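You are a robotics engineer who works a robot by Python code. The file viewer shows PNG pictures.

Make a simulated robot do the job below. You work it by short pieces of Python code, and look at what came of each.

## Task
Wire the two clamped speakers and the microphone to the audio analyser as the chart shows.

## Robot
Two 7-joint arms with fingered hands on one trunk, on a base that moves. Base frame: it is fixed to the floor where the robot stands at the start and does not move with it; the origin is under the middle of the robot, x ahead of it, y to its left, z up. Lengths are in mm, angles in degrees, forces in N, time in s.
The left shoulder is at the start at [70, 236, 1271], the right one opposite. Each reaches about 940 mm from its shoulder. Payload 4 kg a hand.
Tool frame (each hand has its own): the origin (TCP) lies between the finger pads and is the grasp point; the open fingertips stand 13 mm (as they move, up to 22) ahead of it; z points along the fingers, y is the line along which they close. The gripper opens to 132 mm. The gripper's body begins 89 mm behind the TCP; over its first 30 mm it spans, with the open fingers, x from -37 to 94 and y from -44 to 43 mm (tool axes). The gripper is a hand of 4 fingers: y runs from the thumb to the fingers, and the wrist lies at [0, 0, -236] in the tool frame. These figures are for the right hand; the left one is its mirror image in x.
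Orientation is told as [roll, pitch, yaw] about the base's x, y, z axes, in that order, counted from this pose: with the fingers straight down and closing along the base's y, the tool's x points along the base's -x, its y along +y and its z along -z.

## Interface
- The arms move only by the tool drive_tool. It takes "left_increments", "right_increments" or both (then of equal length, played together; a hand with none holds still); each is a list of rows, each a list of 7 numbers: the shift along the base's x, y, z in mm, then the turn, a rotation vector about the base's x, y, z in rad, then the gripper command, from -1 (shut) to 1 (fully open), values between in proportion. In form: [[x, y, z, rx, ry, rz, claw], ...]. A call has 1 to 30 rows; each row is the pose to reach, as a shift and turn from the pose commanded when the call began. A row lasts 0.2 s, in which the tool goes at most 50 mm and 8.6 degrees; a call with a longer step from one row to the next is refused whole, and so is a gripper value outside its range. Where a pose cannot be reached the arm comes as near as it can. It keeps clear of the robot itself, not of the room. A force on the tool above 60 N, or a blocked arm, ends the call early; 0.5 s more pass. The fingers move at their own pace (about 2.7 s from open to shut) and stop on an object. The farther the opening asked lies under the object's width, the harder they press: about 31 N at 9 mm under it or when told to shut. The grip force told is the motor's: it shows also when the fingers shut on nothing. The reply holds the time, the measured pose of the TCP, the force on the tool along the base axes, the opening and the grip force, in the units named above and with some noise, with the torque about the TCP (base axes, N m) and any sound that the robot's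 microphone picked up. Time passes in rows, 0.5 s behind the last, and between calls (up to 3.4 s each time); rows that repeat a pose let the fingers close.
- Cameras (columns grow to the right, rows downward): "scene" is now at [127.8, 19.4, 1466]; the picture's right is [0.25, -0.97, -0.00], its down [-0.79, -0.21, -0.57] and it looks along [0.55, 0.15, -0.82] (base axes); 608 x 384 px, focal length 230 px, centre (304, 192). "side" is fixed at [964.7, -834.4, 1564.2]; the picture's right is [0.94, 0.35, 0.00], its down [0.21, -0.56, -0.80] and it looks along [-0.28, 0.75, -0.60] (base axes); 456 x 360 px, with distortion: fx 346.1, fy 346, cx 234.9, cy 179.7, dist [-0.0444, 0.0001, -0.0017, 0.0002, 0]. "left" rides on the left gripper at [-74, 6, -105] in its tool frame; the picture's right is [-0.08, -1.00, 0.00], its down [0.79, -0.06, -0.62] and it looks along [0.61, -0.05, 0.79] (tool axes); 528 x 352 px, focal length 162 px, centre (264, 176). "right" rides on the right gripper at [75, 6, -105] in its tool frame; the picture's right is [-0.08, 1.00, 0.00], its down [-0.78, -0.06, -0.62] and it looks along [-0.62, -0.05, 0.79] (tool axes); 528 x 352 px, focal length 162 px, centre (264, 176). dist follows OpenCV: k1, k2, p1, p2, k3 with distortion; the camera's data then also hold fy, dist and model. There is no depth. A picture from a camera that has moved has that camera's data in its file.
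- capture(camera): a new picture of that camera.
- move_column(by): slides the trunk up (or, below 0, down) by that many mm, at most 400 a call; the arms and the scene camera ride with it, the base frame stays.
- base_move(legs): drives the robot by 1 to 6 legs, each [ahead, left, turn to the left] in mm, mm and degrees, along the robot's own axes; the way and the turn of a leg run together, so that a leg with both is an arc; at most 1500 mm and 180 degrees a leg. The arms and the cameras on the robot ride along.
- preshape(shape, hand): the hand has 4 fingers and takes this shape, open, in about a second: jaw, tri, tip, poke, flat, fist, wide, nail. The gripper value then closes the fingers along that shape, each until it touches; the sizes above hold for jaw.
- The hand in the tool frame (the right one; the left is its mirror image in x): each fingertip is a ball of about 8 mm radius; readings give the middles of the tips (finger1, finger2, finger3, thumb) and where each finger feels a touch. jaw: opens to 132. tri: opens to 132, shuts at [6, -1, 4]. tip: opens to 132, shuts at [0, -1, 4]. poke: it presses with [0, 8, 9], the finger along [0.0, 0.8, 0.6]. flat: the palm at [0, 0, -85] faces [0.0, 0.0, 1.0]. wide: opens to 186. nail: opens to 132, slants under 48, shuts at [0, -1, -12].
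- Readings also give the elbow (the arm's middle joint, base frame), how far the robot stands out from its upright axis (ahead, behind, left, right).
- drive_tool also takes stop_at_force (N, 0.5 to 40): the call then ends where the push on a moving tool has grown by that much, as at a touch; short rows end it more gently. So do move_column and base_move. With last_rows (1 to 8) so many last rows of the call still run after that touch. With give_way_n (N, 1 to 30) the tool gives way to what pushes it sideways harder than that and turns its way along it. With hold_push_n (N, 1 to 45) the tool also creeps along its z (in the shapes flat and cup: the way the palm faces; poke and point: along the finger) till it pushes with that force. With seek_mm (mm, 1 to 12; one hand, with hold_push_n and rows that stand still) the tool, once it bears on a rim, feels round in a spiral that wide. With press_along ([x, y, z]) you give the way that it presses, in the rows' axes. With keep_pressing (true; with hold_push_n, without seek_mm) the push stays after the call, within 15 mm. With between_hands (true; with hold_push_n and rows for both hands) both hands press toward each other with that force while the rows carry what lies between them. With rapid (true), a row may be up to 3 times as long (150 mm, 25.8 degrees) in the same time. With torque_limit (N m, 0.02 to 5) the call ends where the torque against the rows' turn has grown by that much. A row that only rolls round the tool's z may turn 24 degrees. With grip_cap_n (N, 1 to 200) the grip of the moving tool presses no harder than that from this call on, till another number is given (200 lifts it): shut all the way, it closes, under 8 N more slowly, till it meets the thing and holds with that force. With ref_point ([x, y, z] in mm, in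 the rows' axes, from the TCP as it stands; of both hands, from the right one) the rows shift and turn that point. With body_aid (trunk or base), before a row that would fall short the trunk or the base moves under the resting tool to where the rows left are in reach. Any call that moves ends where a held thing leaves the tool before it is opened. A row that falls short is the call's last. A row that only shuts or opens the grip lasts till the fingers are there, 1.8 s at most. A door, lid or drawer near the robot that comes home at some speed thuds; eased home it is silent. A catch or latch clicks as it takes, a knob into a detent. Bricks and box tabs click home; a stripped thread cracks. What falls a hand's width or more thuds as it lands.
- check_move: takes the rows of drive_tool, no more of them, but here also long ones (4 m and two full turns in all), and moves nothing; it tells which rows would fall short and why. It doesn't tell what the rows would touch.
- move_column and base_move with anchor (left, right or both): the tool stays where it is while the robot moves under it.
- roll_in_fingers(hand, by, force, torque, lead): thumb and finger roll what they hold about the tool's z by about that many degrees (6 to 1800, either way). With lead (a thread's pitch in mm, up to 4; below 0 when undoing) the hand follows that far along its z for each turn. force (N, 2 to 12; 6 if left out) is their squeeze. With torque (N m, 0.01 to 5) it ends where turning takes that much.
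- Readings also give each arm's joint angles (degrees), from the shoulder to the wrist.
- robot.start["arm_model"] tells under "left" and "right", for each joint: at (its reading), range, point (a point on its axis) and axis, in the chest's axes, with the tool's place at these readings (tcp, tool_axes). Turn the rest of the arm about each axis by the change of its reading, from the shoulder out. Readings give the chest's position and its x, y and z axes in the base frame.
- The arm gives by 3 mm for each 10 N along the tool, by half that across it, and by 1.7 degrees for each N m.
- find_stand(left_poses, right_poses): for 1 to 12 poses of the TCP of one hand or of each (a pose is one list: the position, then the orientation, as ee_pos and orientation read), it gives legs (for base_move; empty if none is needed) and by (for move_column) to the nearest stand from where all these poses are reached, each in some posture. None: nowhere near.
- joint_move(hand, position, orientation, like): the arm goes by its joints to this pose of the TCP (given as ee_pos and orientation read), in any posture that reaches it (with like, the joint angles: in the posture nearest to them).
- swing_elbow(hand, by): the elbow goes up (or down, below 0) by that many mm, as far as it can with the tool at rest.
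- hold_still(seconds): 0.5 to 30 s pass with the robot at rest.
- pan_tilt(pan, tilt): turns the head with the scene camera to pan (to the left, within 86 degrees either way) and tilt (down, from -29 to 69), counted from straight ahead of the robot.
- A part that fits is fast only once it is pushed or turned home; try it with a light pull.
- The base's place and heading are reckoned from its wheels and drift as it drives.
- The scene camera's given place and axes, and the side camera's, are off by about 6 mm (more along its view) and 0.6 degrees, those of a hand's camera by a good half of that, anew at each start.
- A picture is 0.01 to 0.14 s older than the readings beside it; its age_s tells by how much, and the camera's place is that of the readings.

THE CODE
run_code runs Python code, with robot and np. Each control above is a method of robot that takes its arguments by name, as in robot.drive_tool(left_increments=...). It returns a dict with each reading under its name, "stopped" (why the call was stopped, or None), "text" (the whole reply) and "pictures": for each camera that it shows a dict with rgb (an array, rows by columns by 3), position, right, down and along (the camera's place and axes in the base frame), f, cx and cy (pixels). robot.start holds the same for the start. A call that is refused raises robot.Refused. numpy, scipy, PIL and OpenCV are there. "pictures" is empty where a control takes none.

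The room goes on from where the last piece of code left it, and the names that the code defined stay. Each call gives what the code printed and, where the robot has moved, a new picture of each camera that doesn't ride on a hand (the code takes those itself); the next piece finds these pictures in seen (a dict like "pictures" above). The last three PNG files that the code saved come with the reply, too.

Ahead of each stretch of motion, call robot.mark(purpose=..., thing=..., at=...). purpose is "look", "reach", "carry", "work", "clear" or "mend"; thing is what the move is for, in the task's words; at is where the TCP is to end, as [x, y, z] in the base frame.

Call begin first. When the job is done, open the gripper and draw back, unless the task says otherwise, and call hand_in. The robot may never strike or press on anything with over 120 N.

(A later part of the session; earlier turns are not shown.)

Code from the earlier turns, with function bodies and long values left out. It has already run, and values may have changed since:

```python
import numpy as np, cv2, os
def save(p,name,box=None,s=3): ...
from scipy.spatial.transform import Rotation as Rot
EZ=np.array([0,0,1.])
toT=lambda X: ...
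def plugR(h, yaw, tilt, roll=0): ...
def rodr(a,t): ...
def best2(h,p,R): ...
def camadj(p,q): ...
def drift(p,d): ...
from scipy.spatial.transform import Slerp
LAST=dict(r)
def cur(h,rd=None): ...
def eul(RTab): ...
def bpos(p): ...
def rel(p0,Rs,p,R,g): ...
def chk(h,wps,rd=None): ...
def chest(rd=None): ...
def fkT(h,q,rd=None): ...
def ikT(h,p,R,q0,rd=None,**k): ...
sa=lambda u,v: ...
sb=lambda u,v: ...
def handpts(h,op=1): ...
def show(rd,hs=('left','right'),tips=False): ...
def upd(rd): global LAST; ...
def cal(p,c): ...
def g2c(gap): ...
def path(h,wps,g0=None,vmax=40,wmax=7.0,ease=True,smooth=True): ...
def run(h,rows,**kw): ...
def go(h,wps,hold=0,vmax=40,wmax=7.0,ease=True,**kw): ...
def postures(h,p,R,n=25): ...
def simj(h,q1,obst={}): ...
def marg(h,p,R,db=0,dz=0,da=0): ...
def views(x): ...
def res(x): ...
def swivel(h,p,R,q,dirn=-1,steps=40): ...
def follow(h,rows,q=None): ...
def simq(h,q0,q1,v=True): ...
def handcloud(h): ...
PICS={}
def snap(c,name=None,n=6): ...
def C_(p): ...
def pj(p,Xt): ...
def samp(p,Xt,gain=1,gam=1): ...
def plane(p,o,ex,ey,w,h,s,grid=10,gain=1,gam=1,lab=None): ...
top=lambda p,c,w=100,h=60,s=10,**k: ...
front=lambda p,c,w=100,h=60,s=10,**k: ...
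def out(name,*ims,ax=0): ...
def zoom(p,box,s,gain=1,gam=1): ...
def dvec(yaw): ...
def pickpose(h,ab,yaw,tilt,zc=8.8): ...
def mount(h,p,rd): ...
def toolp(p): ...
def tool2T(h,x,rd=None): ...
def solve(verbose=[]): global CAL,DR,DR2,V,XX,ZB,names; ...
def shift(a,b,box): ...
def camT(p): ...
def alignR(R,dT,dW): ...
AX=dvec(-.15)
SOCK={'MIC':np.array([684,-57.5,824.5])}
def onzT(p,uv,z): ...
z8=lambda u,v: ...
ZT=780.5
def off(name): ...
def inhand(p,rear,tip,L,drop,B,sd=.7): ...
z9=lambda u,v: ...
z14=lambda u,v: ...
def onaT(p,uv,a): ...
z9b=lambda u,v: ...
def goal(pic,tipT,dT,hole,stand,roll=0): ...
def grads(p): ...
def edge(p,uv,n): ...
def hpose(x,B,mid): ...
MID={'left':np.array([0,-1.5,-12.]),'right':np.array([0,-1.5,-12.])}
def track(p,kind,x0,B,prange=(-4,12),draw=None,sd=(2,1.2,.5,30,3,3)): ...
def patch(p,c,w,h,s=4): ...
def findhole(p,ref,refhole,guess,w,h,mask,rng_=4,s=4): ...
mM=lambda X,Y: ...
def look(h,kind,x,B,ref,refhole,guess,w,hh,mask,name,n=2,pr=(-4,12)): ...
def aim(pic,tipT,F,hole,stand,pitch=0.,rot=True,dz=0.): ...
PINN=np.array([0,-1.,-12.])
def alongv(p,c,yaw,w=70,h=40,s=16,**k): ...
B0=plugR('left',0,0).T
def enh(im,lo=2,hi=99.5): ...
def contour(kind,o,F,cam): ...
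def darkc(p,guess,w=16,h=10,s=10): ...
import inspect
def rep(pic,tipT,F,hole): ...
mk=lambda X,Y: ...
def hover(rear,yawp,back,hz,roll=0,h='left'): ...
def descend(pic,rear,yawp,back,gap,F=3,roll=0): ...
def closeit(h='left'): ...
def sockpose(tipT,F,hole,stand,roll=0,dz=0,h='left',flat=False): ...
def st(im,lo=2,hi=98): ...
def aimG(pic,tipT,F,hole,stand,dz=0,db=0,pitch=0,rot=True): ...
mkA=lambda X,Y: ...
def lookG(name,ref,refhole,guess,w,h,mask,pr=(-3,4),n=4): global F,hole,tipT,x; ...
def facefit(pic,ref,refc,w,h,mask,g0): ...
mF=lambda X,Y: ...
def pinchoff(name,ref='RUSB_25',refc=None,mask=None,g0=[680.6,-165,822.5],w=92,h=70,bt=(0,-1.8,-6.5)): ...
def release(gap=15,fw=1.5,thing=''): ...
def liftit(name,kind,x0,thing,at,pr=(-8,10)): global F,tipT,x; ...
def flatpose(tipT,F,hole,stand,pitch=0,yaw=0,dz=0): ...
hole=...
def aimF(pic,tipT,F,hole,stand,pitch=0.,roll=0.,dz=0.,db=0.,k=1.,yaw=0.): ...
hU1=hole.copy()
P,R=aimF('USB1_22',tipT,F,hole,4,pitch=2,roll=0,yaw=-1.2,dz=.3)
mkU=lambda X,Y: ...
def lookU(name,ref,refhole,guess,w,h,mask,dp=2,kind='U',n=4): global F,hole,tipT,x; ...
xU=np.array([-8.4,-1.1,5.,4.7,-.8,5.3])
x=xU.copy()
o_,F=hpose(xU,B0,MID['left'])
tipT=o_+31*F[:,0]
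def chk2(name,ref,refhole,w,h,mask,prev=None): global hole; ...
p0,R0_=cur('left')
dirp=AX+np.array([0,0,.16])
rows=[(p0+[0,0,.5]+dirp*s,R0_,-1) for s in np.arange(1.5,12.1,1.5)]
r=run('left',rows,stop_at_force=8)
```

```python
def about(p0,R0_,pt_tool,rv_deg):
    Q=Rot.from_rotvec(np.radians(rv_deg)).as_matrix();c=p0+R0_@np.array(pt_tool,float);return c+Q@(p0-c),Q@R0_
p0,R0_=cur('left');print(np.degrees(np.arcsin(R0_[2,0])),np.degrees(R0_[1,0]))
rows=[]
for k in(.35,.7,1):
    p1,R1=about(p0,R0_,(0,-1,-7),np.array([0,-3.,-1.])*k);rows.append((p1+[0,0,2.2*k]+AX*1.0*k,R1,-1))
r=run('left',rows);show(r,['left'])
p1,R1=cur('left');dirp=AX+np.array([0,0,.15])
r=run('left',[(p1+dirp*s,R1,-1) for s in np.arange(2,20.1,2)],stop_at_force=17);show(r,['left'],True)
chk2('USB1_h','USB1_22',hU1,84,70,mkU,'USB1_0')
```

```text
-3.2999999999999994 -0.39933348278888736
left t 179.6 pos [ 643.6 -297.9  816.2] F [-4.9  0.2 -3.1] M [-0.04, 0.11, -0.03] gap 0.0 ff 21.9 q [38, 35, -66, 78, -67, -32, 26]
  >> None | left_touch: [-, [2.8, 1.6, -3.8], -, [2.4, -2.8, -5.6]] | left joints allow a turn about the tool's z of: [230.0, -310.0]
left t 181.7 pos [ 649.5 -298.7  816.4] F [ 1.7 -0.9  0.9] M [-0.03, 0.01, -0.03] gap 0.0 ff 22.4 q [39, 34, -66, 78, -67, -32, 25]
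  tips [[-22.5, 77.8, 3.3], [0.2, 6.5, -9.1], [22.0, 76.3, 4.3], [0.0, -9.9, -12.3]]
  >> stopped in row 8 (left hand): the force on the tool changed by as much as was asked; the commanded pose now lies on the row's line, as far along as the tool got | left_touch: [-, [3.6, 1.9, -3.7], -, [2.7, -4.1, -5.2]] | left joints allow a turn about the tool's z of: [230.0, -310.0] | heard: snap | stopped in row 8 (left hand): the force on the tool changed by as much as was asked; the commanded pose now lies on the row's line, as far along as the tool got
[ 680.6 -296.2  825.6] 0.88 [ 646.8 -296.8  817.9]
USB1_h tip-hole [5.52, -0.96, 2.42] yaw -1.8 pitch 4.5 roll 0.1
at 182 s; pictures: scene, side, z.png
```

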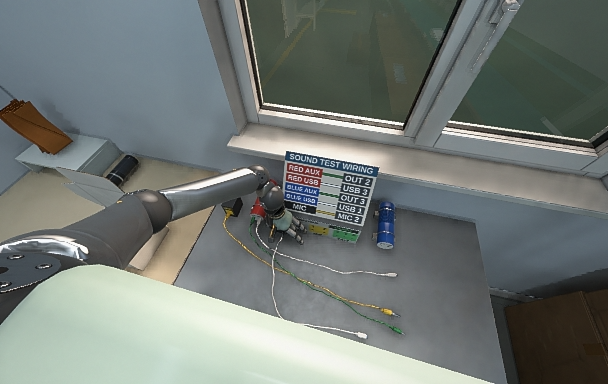

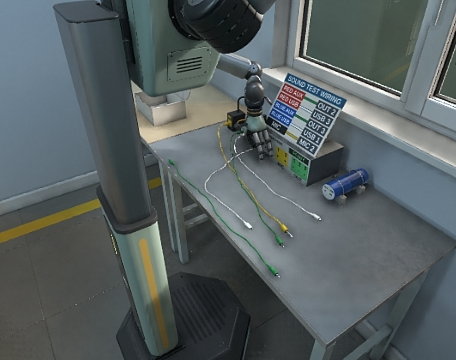

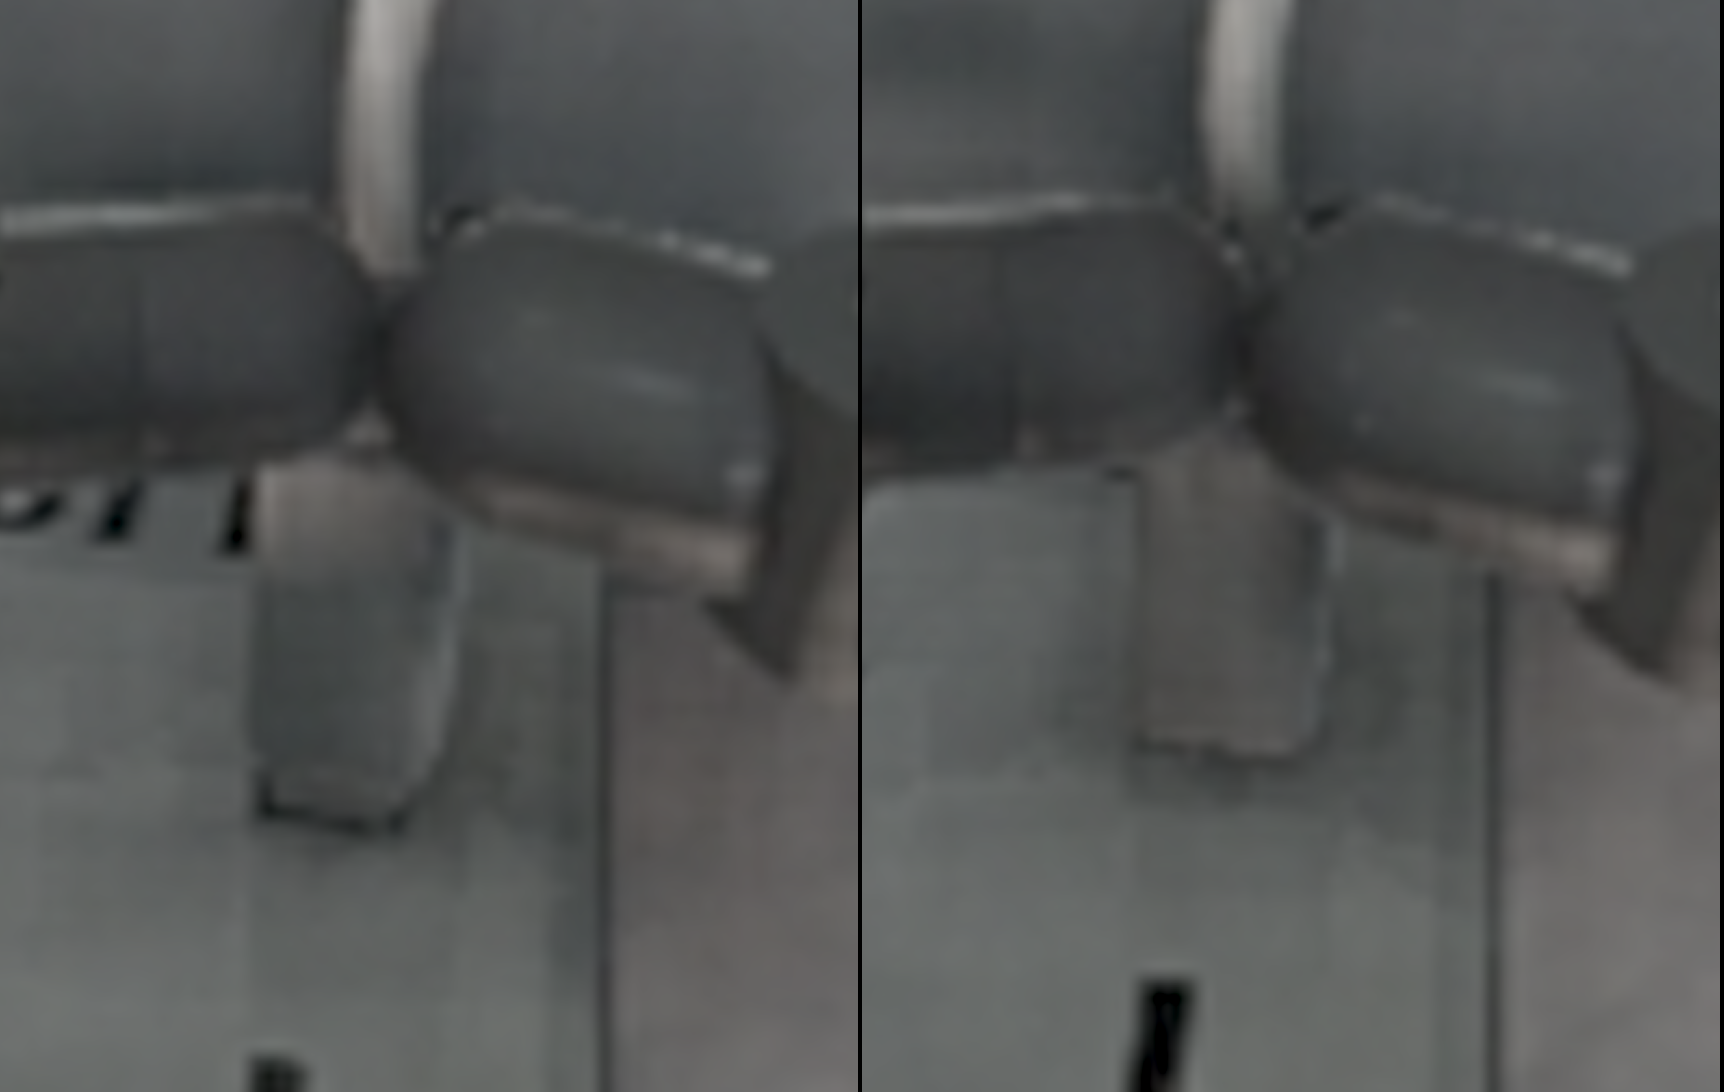

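```python
p0,R0_=cur('left')
r=run('left',[(p0-AX*s,R0_,-1) for s in (1.5,1.5)]);show(r,['left'])
p=snap('left','USB1_p',3)
d=snap('side','sd8',4);s=snap('scene','sc8',4)
out('t.png',top(C_(s),[480,-620,784],500,380,3,grid=20),top(C_(d),[480,-620,784],500,380,3,grid=20))
out('z.png',zoom(p,(232,148,298,232),9,gam=.6))
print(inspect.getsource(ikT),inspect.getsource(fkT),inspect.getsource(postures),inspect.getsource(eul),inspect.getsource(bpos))
print(LAST['text'])
```

```text
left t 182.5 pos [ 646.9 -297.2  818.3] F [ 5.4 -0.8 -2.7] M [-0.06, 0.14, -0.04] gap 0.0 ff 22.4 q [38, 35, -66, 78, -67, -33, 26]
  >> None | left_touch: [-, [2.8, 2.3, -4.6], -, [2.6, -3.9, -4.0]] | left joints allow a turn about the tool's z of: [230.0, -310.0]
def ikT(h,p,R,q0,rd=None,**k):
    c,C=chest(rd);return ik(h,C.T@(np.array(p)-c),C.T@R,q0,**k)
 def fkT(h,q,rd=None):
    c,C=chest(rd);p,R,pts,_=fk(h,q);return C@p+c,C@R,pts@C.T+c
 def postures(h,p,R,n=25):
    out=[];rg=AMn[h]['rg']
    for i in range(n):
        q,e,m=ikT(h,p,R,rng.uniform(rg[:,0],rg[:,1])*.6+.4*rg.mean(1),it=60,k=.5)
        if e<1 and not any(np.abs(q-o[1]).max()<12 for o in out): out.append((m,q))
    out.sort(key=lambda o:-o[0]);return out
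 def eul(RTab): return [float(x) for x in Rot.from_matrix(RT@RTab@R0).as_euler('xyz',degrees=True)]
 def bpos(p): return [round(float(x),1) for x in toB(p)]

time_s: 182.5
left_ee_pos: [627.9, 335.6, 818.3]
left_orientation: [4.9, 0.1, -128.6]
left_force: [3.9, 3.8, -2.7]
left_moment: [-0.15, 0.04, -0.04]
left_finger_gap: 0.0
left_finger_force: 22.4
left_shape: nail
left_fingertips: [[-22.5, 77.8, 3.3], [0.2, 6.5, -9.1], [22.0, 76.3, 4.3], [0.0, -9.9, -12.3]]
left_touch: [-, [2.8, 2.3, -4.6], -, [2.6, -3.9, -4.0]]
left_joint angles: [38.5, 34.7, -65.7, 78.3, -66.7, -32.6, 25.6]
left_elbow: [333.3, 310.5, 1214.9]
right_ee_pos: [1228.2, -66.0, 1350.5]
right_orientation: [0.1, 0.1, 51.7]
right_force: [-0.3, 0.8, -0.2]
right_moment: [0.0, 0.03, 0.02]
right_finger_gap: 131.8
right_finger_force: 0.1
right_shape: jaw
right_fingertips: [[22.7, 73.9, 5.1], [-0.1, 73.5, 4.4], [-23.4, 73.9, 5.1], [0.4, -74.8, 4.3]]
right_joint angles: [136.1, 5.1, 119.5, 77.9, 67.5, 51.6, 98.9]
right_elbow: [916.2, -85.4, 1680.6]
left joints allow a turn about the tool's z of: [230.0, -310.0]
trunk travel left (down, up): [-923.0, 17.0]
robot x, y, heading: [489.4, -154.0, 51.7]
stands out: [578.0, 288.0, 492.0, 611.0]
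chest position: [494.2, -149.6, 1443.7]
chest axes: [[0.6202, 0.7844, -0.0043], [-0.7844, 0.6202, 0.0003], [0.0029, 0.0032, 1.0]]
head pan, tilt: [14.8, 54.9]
at 183 s; pictures: scene, side, z.png
```

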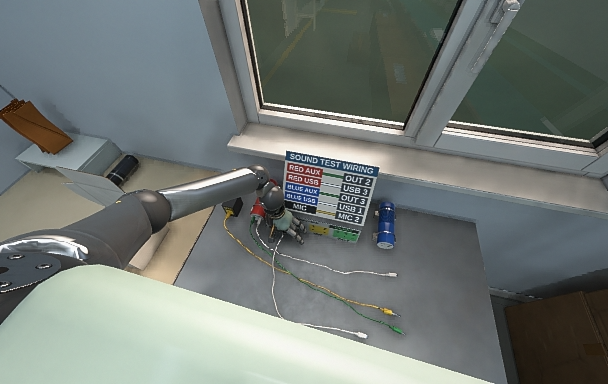

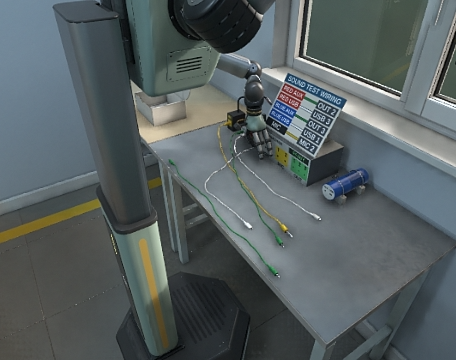

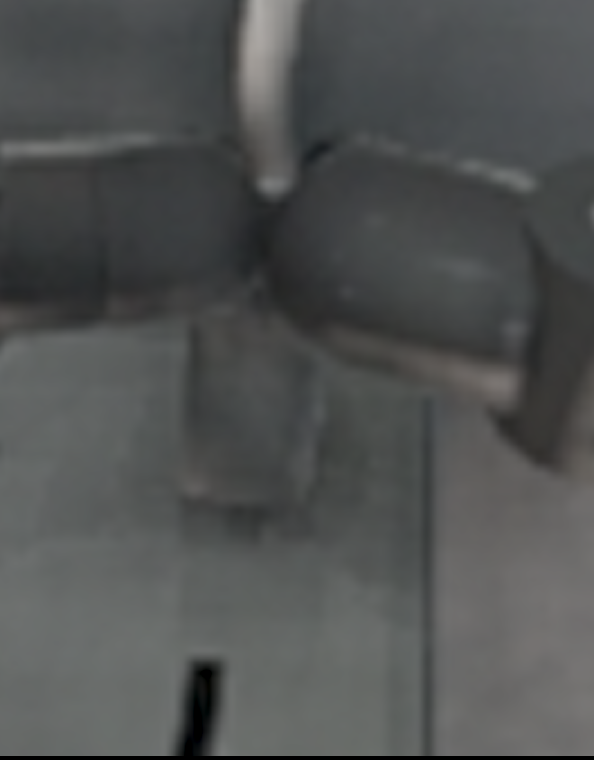

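```python
out('t.png',top(C_(s),[460,-680,784],320,320,3,grid=20),top(C_(d),[460,-680,784],320,320,3,grid=20),ax=1)
def pickpose(rear,yawp,back=7.3,hz=10,tilt=5,roll=-4):
    Rk=plugR('left',yawp,tilt,roll);Pk=np.array(list(rear[:2])+[0.])-back*dvec(yawp);Pk[2]=ZT+hz
    return Pk-Rk@PINN,Rk
PL={'W2b':pickpose([591,-707],-80),'G1a':pickpose([333,-173],90),'G2b':pickpose([415,-735],-100),'Yb':pickpose([468,-690],-95),'W1b':pickpose([380,-622],-90),'G1b':pickpose([334,-802],-90)}
for k,ro in(('USB3',0),('OUT3',0),('OUT2',-28),('MIC2',-25),('BUSB',0),('BAUX',-28)):
    R=plugR('left',0,0,ro);PL[k]=(SOCK[k]-AX*33-R@np.array([0,-1,-7]),R)
for k,(P,R) in PL.items():
    print(k,P,robot.find_stand(left_poses=[bpos(P)+eul(R)])['text'][:300].replace('\n',' | '))
print(robot.find_stand(left_poses=[bpos(P)+eul(R) for P,R in PL.values()])['text'])
```

```text
W2b [ 588.1 -701.2  778.6] legs: [[75.0, -75.0, 0.0]] | by: -100.0
G1a [ 334.8 -179.3  778.6] legs: [] | by: 0.0
G2b [ 414.3 -728.5  778.6] legs: [[0.0, -75.0, 0.0]] | by: -100.0
Yb [ 466.7 -683.6  778.6] legs: [] | by: -200.0
W1b [ 378.2 -615.7  778.6] legs: [] | by: 0.0
G1b [ 332.2 -795.7  778.6] legs: [[75.0, -150.0, 0.0]] | by: 0.0
USB3 [ 647.6 -359.5  817.3] legs: [] | by: 0.0
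OUT3 [ 647.6 -557.9  817. ] legs: [] | by: -200.0
OUT2 [ 647.6 -531.1  818.3] legs: [] | by: -100.0
MIC2 [ 647.6 -454.3  818.1] legs: [] | by: -100.0
BUSB [ 647.6 -689.9  814.8] legs: [[75.0, -75.0, 0.0]] | by: -100.0
BAUX [ 647.6 -667.1  816.1] legs: [] | by: -200.0
legs: [[75.0, -150.0, 0.0]]
by: -100.0
at 183 s; pictures: scene, side, t.png
```

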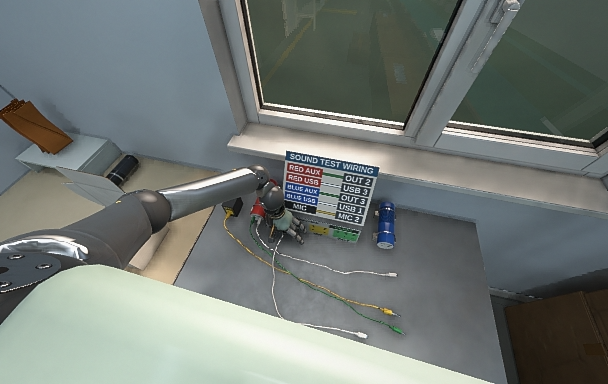

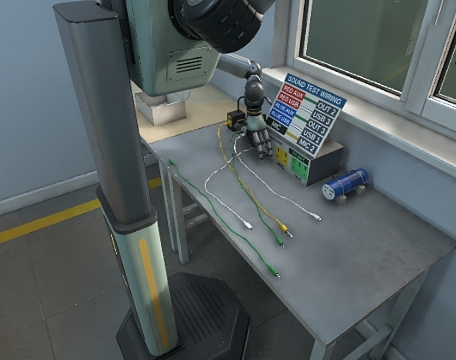

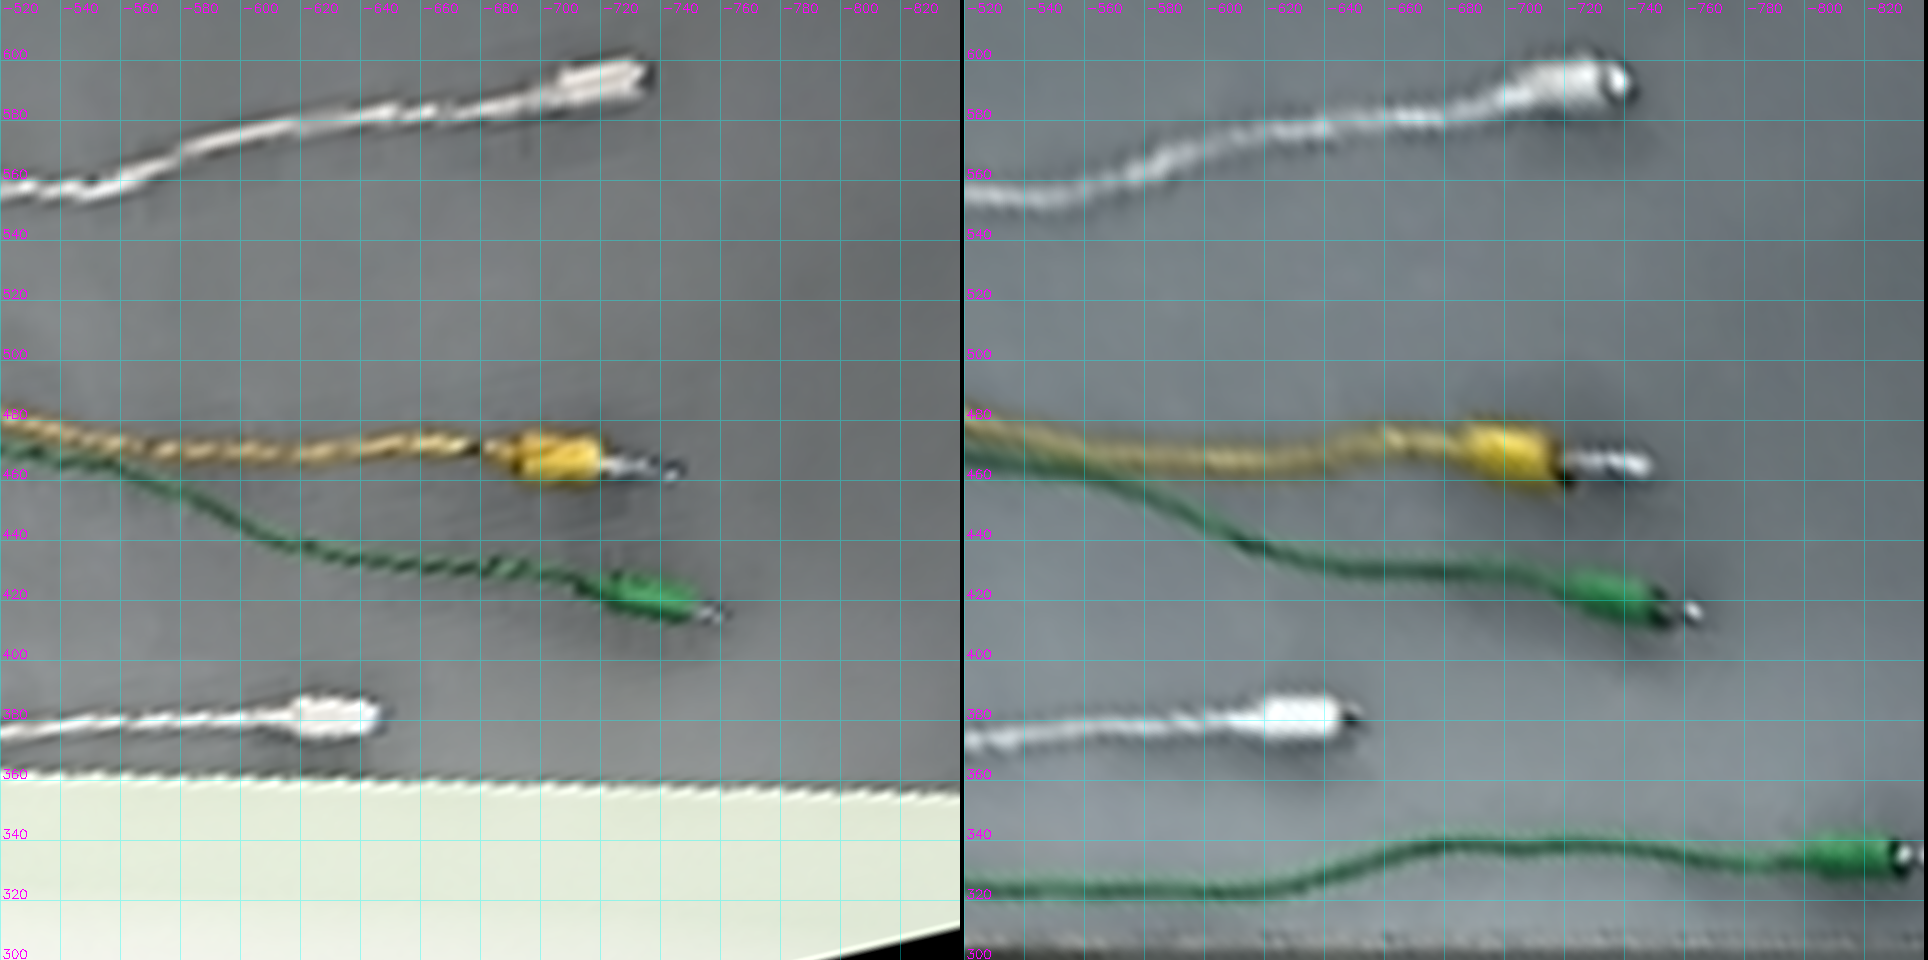

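```python
PL.update({'W2b':pickpose([591,-706],-79),'G2b':pickpose([423,-725],-103),'Yb':pickpose([469,-692],-96),'W1b':pickpose([381,-618],-89),'G1b':pickpose([334,-802],-90)})
c_,C__=chest(None);print(c_)
q_now=np.array(LAST['left_joint angles'])
for sh in([0,-170,-120],[30,-160,-120],[40,-170,-100]):
    sh=np.array(sh,float);print(sh)
    res=[]
    for k,(P,R) in PL.items():
        t=robot.find_stand(left_poses=[bpos(P-sh)+eul(R)])['text'].replace('\n',' ')
        q,e,m=ikT('left',P-sh,R,q_now,it=80,k=.5)
        res.append('%s:%s q4=%d m=%d'%(k,'ok' if t.startswith('legs: [] by: 0') else t,q[3],m))
    print('  ',' | '.join(res))
```

```text
[ 179.6 -484.1 1443.7]
[   0. -170. -120.]
   W2b:ok q4=85 m=19 | G1a:ok q4=124 m=19 | G2b:ok q4=103 m=16 | Yb:ok q4=104 m=18 | W1b:ok q4=121 m=16 | G1b:ok q4=97 m=8 | USB3:ok q4=98 m=18 | OUT3:ok q4=94 m=17 | OUT2:ok q4=97 m=30 | MIC2:ok q4=97 m=29 | BUSB:ok q4=79 m=16 | BAUX:ok q4=92 m=30
[  30. -160. -120.]
   W2b:ok q4=89 m=19 | G1a:ok q4=125 m=18 | G2b:ok q4=105 m=15 | Yb:ok q4=106 m=17 | W1b:ok q4=122 m=15 | G1b:ok q4=96 m=5 | USB3:ok q4=104 m=18 | OUT3:ok q4=99 m=17 | OUT2:ok q4=103 m=31 | MIC2:ok q4=103 m=29 | BUSB:ok q4=84 m=16 | BAUX:ok q4=97 m=30
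[  40. -170. -100.]
   W2b:ok q4=89 m=19 | G1a:ok q4=121 m=22 | G2b:ok q4=103 m=15 | Yb:ok q4=105 m=17 | W1b:ok q4=120 m=15 | G1b:ok q4=95 m=8 | USB3:ok q4=103 m=19 | OUT3:ok q4=99 m=17 | OUT2:ok q4=102 m=32 | MIC2:ok q4=101 m=31 | BUSB:ok q4=84 m=16 | BAUX:ok q4=97 m=31
at 183 s; pictures: scene, side
```

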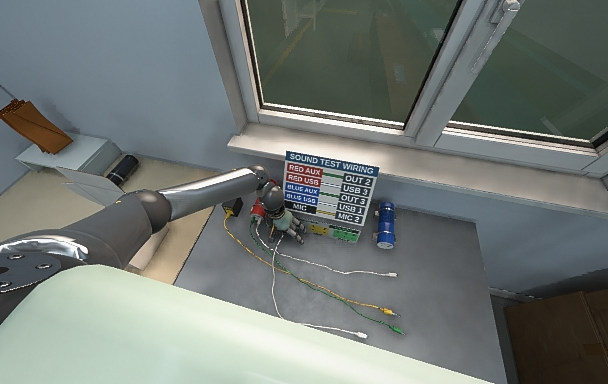

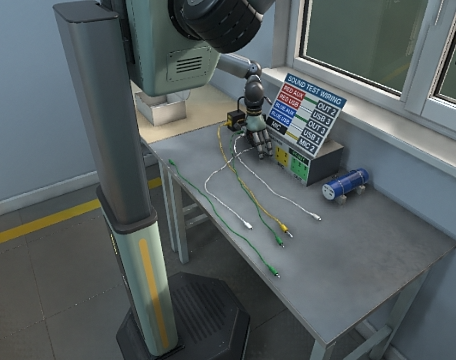

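```python
p0,R0_=cur('left');g=g2c(15)
robot.mark(purpose='clear',thing='white USB plug in USB 1',at=bpos(np.array([565,-340,955.])))
r=run('left',[(p0+AX*2.5+[0,0,-.8],R0_,g)]*3);show(r,['left'],True)
if r['left_finger_gap']>10:
    p0,R0_=cur('left');Rh=PL['W2b'][1]
    Rm=Slerp([0,1],Rot.from_matrix([R0_,Rh]))([.5]).as_matrix()[0]
    r=go('left',[(p0+[-8,0,32],R0_,g),(p0+[-35,-5,70],R0_,g),(np.array([565,-345,955.]),Rm,g)],vmax=36);show(r,['left'])
    robot.mark(purpose='reach',thing='first white cable, right plug',at=bpos(PL['W2b'][0]))
    r=upd(robot.base_move(legs=[[3,-170,0]]));show(r,['left']);print(r['stopped'],toT(np.array(r['chest position'])) if 'chest position' in r else chest(None)[0])
    if not r['stopped']:
        r=upd(robot.move_column(by=-100));show(r,['left','right']);print(chest(None)[0])
```

```text
left t 183.5 pos [ 646.5 -296.6  816.7] F [-0.3  0.4  0.1] M [0.0, -0.04, 0.04] gap 14.6 ff 0.2 q [38, 34, -66, 78, -66, -32, 25]
  tips [[-22.8, 101.3, -10.2], [-0.2, 16.6, -10.8], [23.5, 100.8, -9.9], [0.4, -17.9, -12.1]]
  >> None | left_mean force: [0.22, 0.78, -0.69] | right_mean force: [-0.43, 0.01, -0.18] | left joints allow a turn about the tool's z of: [230.0, -310.0]
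left t 186.0 pos [ 564.6 -345.8  956.2] F [0.5 0.4 0.6] M [0.0, -0.02, 0.02] gap 15.4 ff 0.1 q [66, 42, -94, 114, -73, -22, 29]
  >> None | left joints allow a turn about the tool's z of: [210.0, -140.0]
left t 188.0 pos [ 564.3 -517.2  956. ] F [-0.   0.4  0.7] M [0.02, -0.04, -0.03] gap 15.4 ff 0.1 q [66, 42, -94, 114, -72, -22, 29]
None [ 176.8 -653.9 1445.8]
left t 189.8 pos [ 564.3 -515.8  856. ] F [-0.7 -0.5 -0.1] M [-0.01, 0.01, -0.01] gap 15.4 ff 0.1 q [66, 42, -94, 114, -72, -22, 29]
right t 189.8 pos [  686.  -1188.1  1251.8] F [0.5 0.  0. ] M [0.04, -0.02, 0.01] gap 131.8 ff 0.1 q [136, 5, 119, 78, 67, 51, 99]
[ 176.8 -652.5 1348.4]
at 190 s; pictures: scene, side
```

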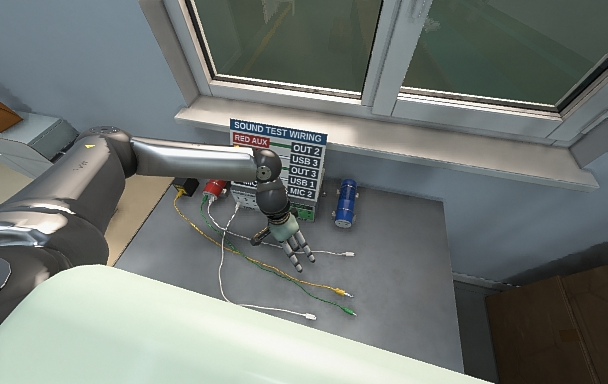

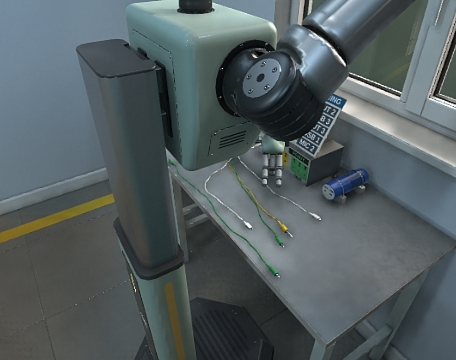

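```python
s=snap('scene','sc9',4);p=snap('left','L9',4)
out('t.png',top(C_(s),[500,-700,784],160,260,5,grid=20),top(C_(PICS['sc8']),[500,-700,784],160,260,5,grid=20),ax=1)
out('z.png',front(C_(p),[680.6,-560,830],330,90,5.5),top(C_(p),[590,-700,784],160,70,11))
save(p,'l.png',s=2)
```

```text
at 190 s; pictures: t.png, z.png, l.png
```

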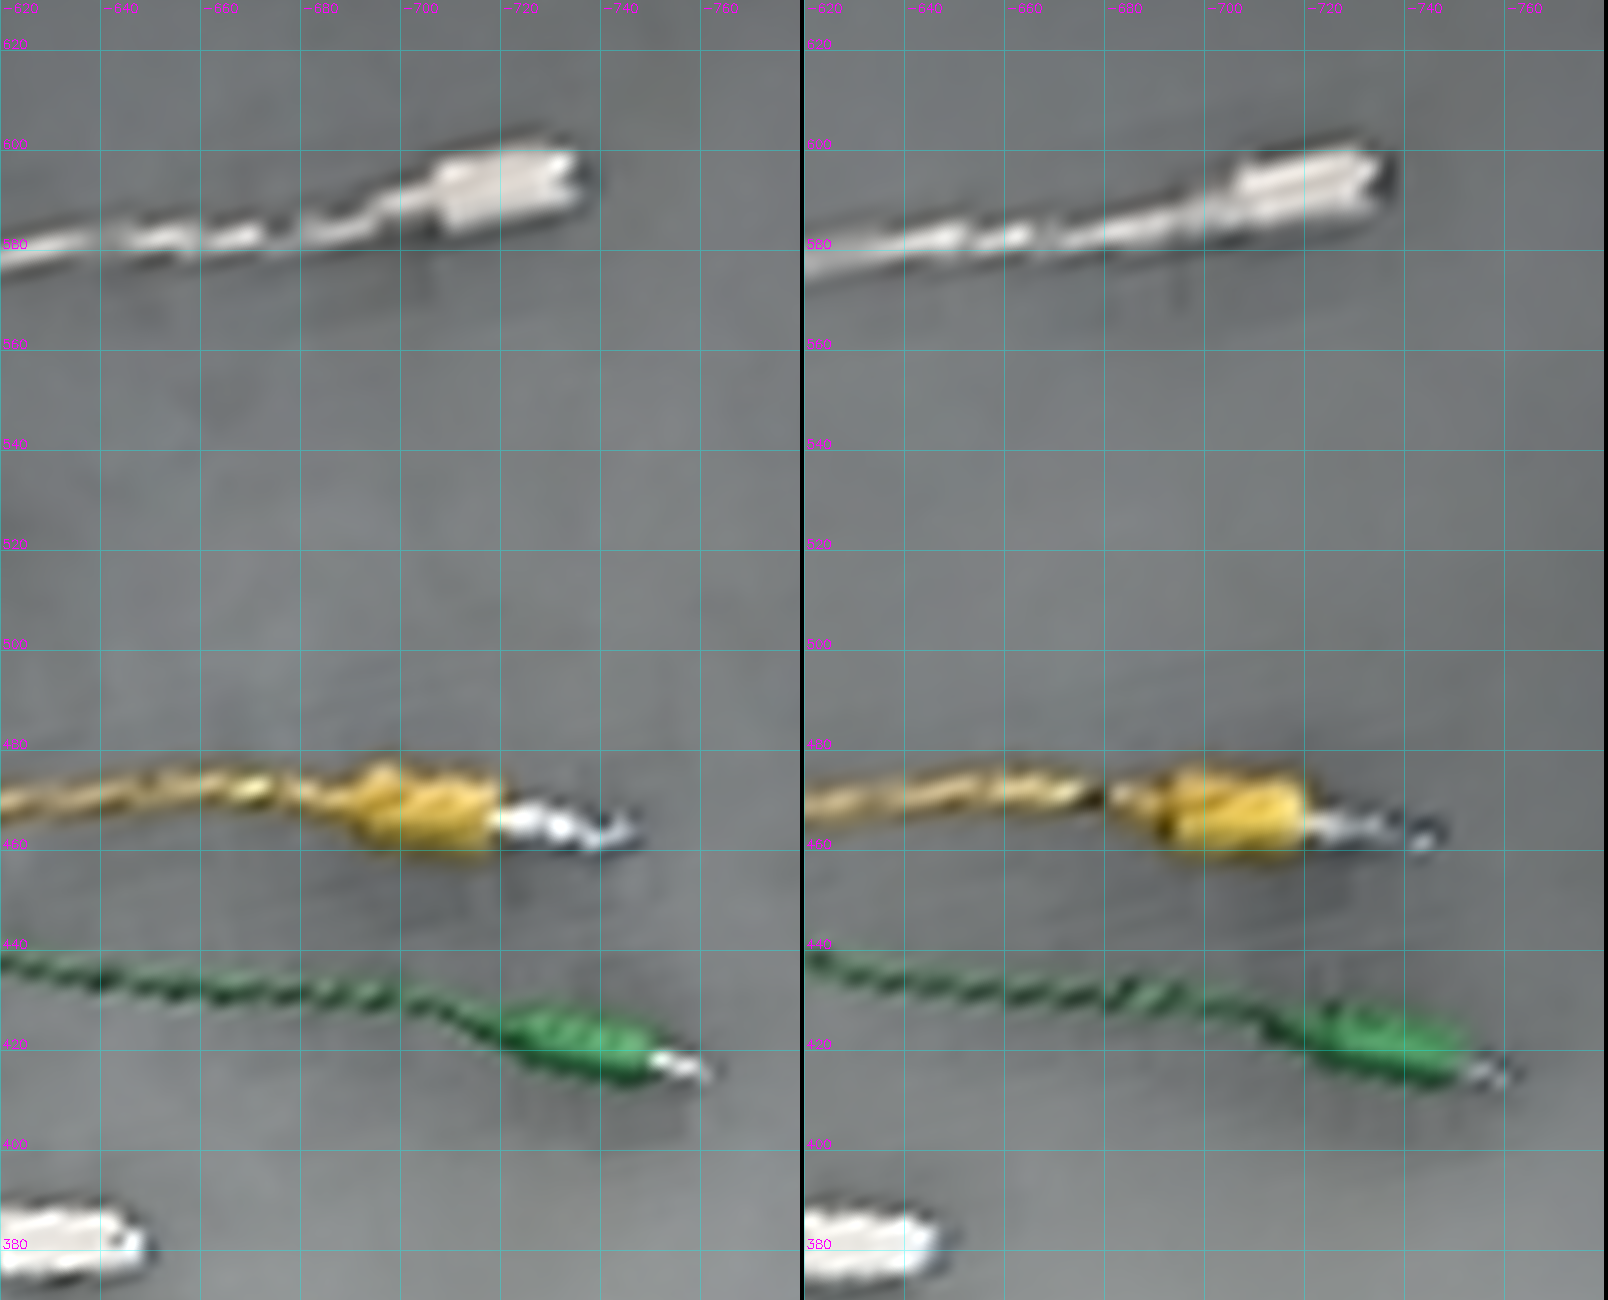

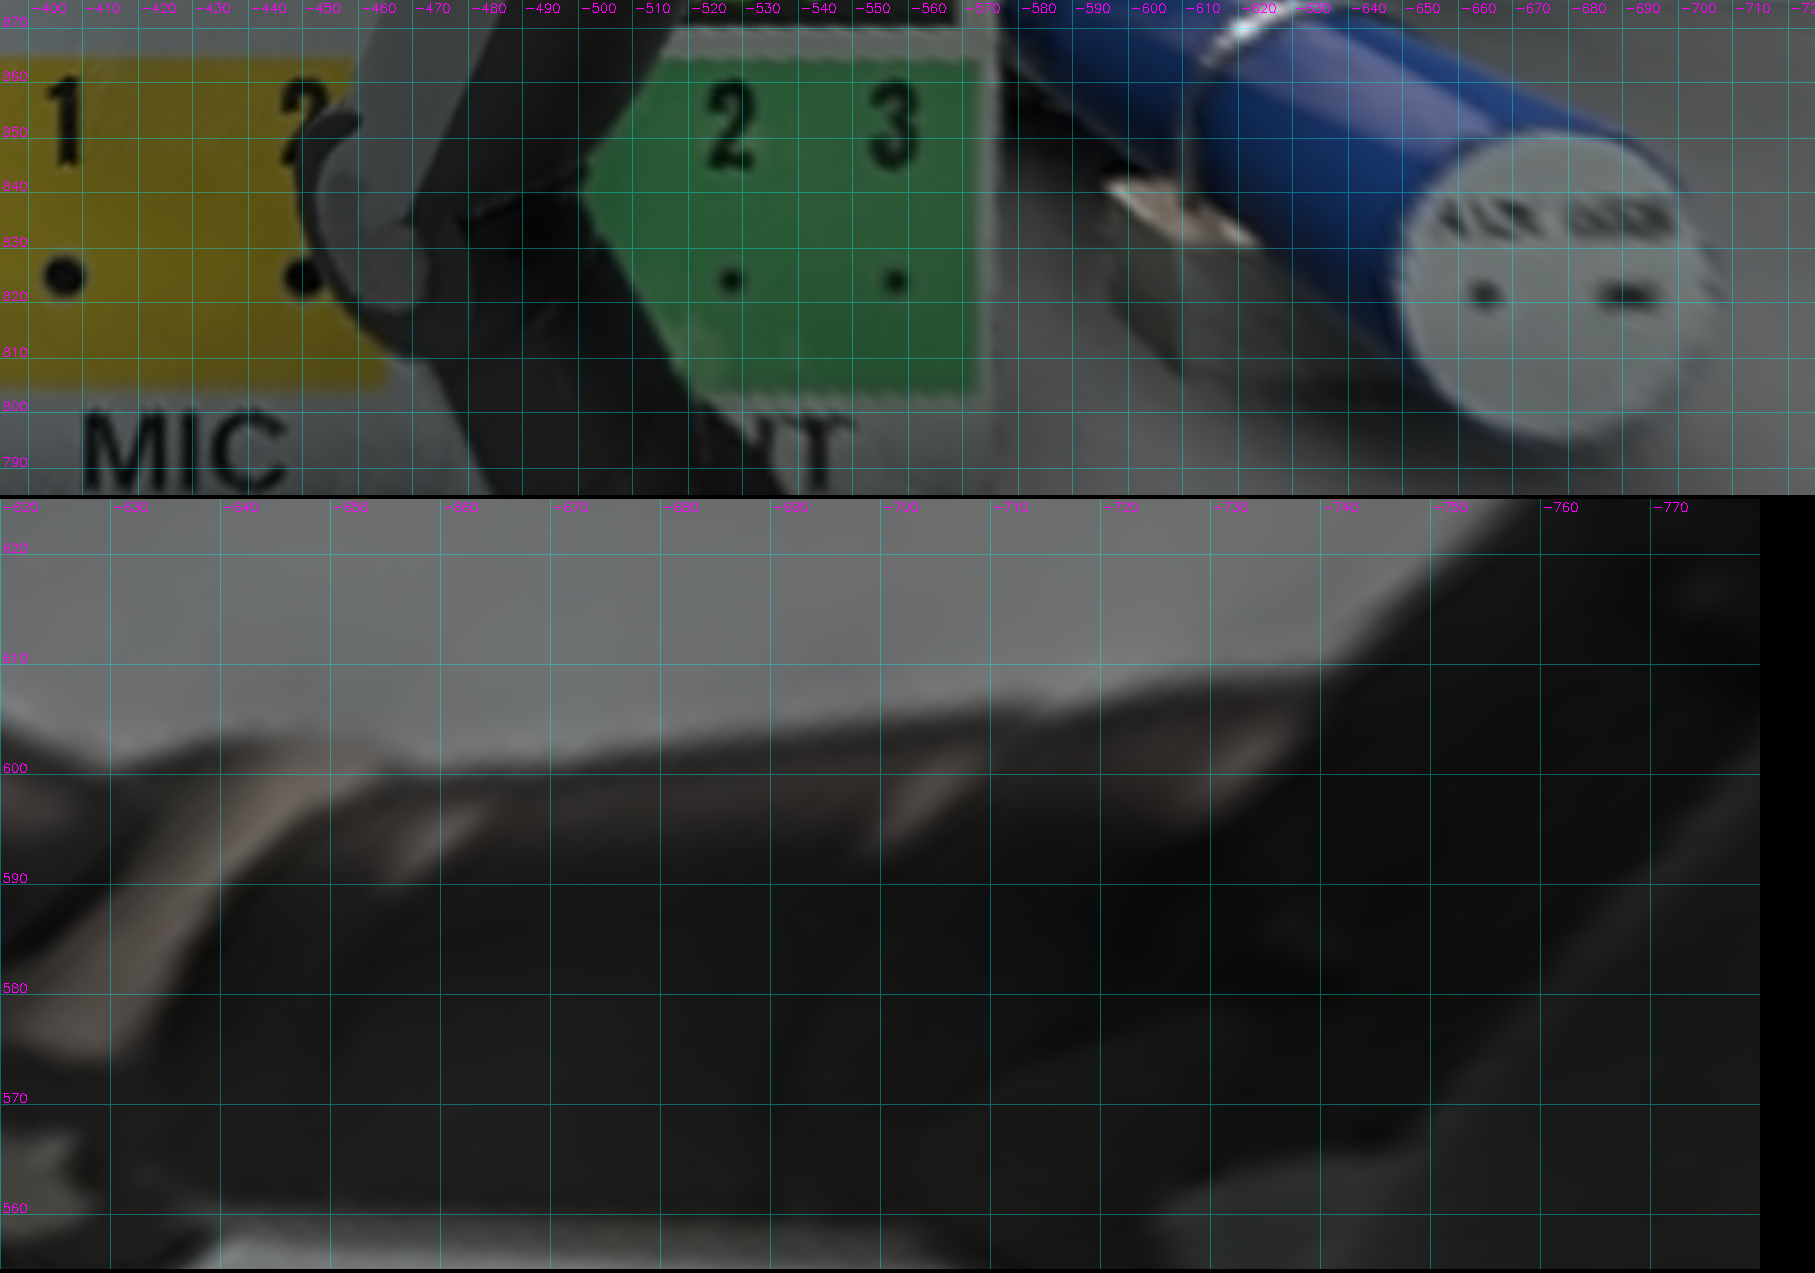

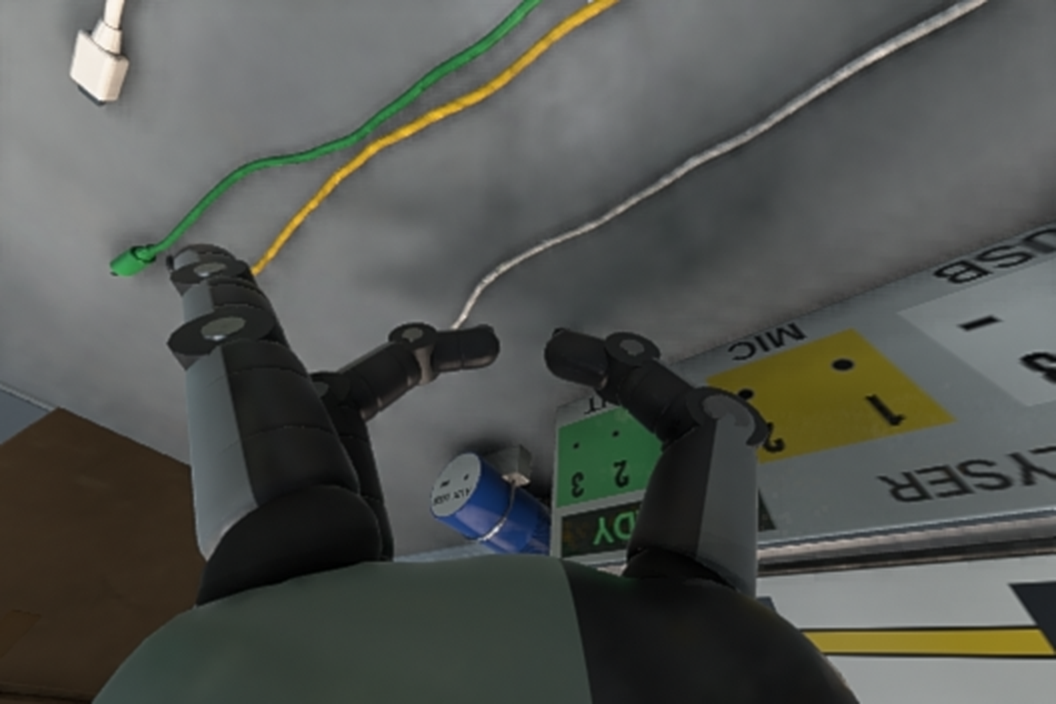

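```python
SOCK.update(MIC2=np.array([680.6,-450.3,824.5]),OUT2=np.array([680.6,-527.7,824.2]),OUT3=np.array([680.6,-557.7,824.2]),BAUX=np.array([680.6,-664.8,821.5]),BUSB=np.array([680.6,-690.8,821.5]))
Ph,Rh=pickpose([590.5,-707],-79,hz=38,tilt=4,roll=-2);g=g2c(15)
p0,R0_=cur('left')
wps=[(Ph+[-5,25,22],Rh,g),(Ph,Rh,g)]
t=chk('left',[(w[0],w[1]) for w in wps]+[(Ph-[0,0,30],Rh)]);print(t)
if t.startswith('every'):
    robot.mark(purpose='reach',thing='first white cable, right plug',at=bpos(Ph-[0,0,28]))
    r=go('left',wps,vmax=34,hold=1);show(r,['left'],True)
    p=snap('left','W2b_h',4)
    out('z.png',alongv(C_(p),[590.5,-707,783.7],-79,80,40,14));save(p,'l.png',s=2)
```

```text
every row is in reach
left fingertips at the last pose, as now bent (base frame): [[850.0, -33.0, 788.0], [907.0, 32.0, 788.0], [891.0, -53.0, 792.0], [922.0, 63.0, 788.0]]
left t 191.9 pos [ 590.1 -702.1  804.9] F [ 0.4 -0.1  0.6] M [0.0, 0.01, 0.0] gap 15.4 ff 0.1 q [68, 8, -103, 86, -68, -19, -1]
  tips [[-22.7, 100.1, -9.5], [-0.2, 16.6, -10.8], [22.5, 100.2, -9.7], [0.4, -17.9, -12.1]]
  >> None | left joints allow a turn about the tool's z of: [190.0, -180.0]
at 192 s; pictures: scene, side, z.png, l.png
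```

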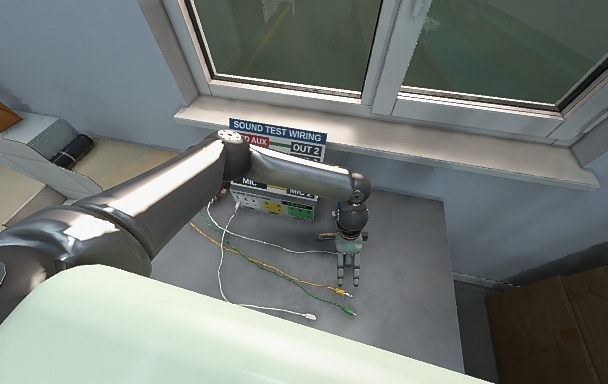

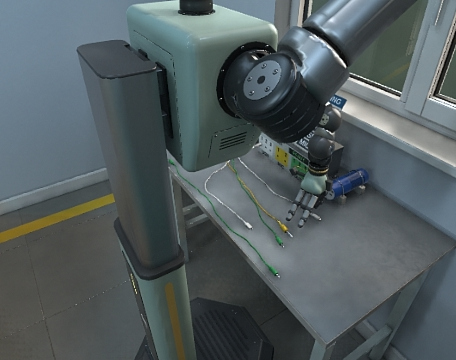

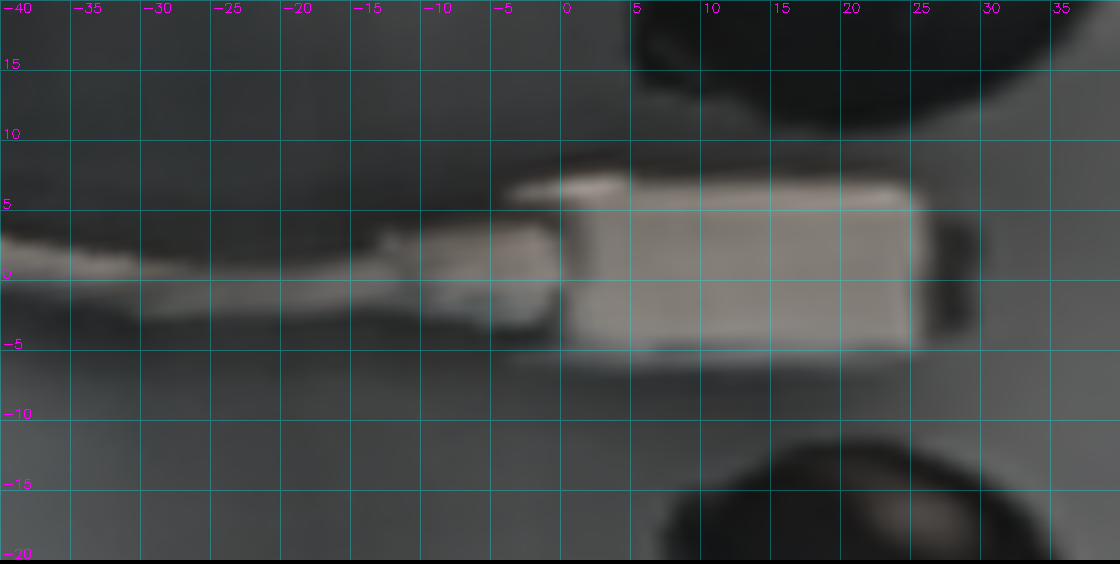

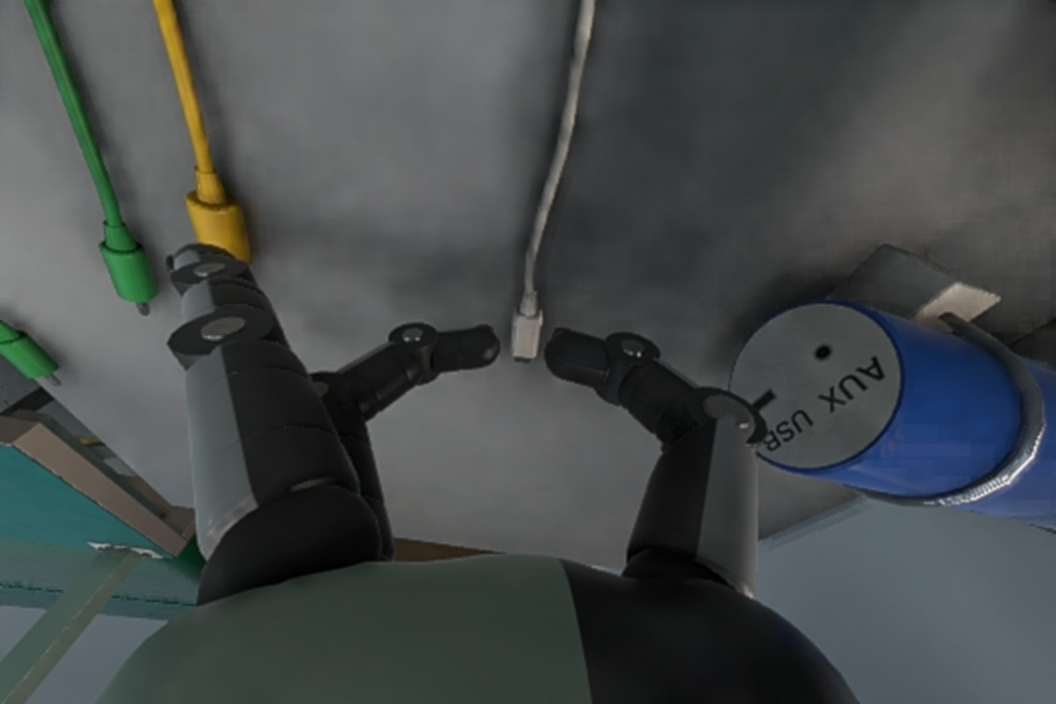

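```python
def descend(pic,rear,yawp,back,gap,F=2.5,roll=0,tilt=0):
    h=PICS[pic]['kind'];pt,Rt=toolp(pic);p,R=cur(h)
    Rk=plugR(h,yawp,tilt,roll);Pk=np.array(rear,float)-back*dvec(yawp);Pk[2]=ZT+10;Pk=Pk-Rk@PINN
    Pk=Pk+(p-pt);Rk=Rk@Rt.T@R
    r=go(h,[(Pk+[0,0,10],Rk,g2c(gap)),(Pk+[0,0,4],Rk,g2c(gap))],vmax=12,wmax=4)
    p,R=cur(h)
    r=go(h,[(p+[0,0,-10],R,g2c(gap))],vmax=2,ease=False,stop_at_force=F);show(r,[h],True)
    return r
def down(name,rear,yawp,z,back=6.8,gap=15,roll=-2,tilt=4):
    r=descend(name+'_h',list(rear)+[0],yawp,back,gap,roll=roll,tilt=tilt)
    p=snap('left',name+'_0',3);pt,Rt=toolp(p);d=pt+Rt@PINN-np.array(list(rear)+[ZT]);u=dvec(yawp)
    print('pinch along %.1f side %.1f height %.1f'%(d@u,d@np.cross(EZ,u),d[2]))
    out('z.png',alongv(C_(p),list(rear)+[z+d[2]-10.3],yawp,80,30,14),zoom(p,(150,130,330,225),6.2,gam=.6))
down('W2b',[591.,-706.1],-79,783.7)
```

```text
left t 194.8 pos [ 590.8 -700.6  776.7] F [-0.2 -0.1  0.2] M [0.0, -0.04, 0.0] gap 15.5 ff 0.1 q [66, 7, -105, 82, -65, -20, -5]
  tips [[-22.7, 100.1, -9.5], [-0.2, 16.6, -10.8], [22.5, 100.2, -9.7], [0.0, -17.0, -12.0]]
  >> stopped in row 6 (left hand): the force on the tool changed by as much as was asked; the commanded pose now lies on the row's line, as far along as the tool got | left_touch: [-, -, -, [-2.2, -15.5, -3.0]] | left joints allow a turn about the tool's z of: [190.0, -190.0] | stopped in row 6 (left hand): the force on the tool changed by as much as was asked; the commanded pose now lies on the row's line, as far along as the tool got
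pinch along -7.5 side -0.3 height 9.6
at 195 s; pictures: scene, side, z.png
```

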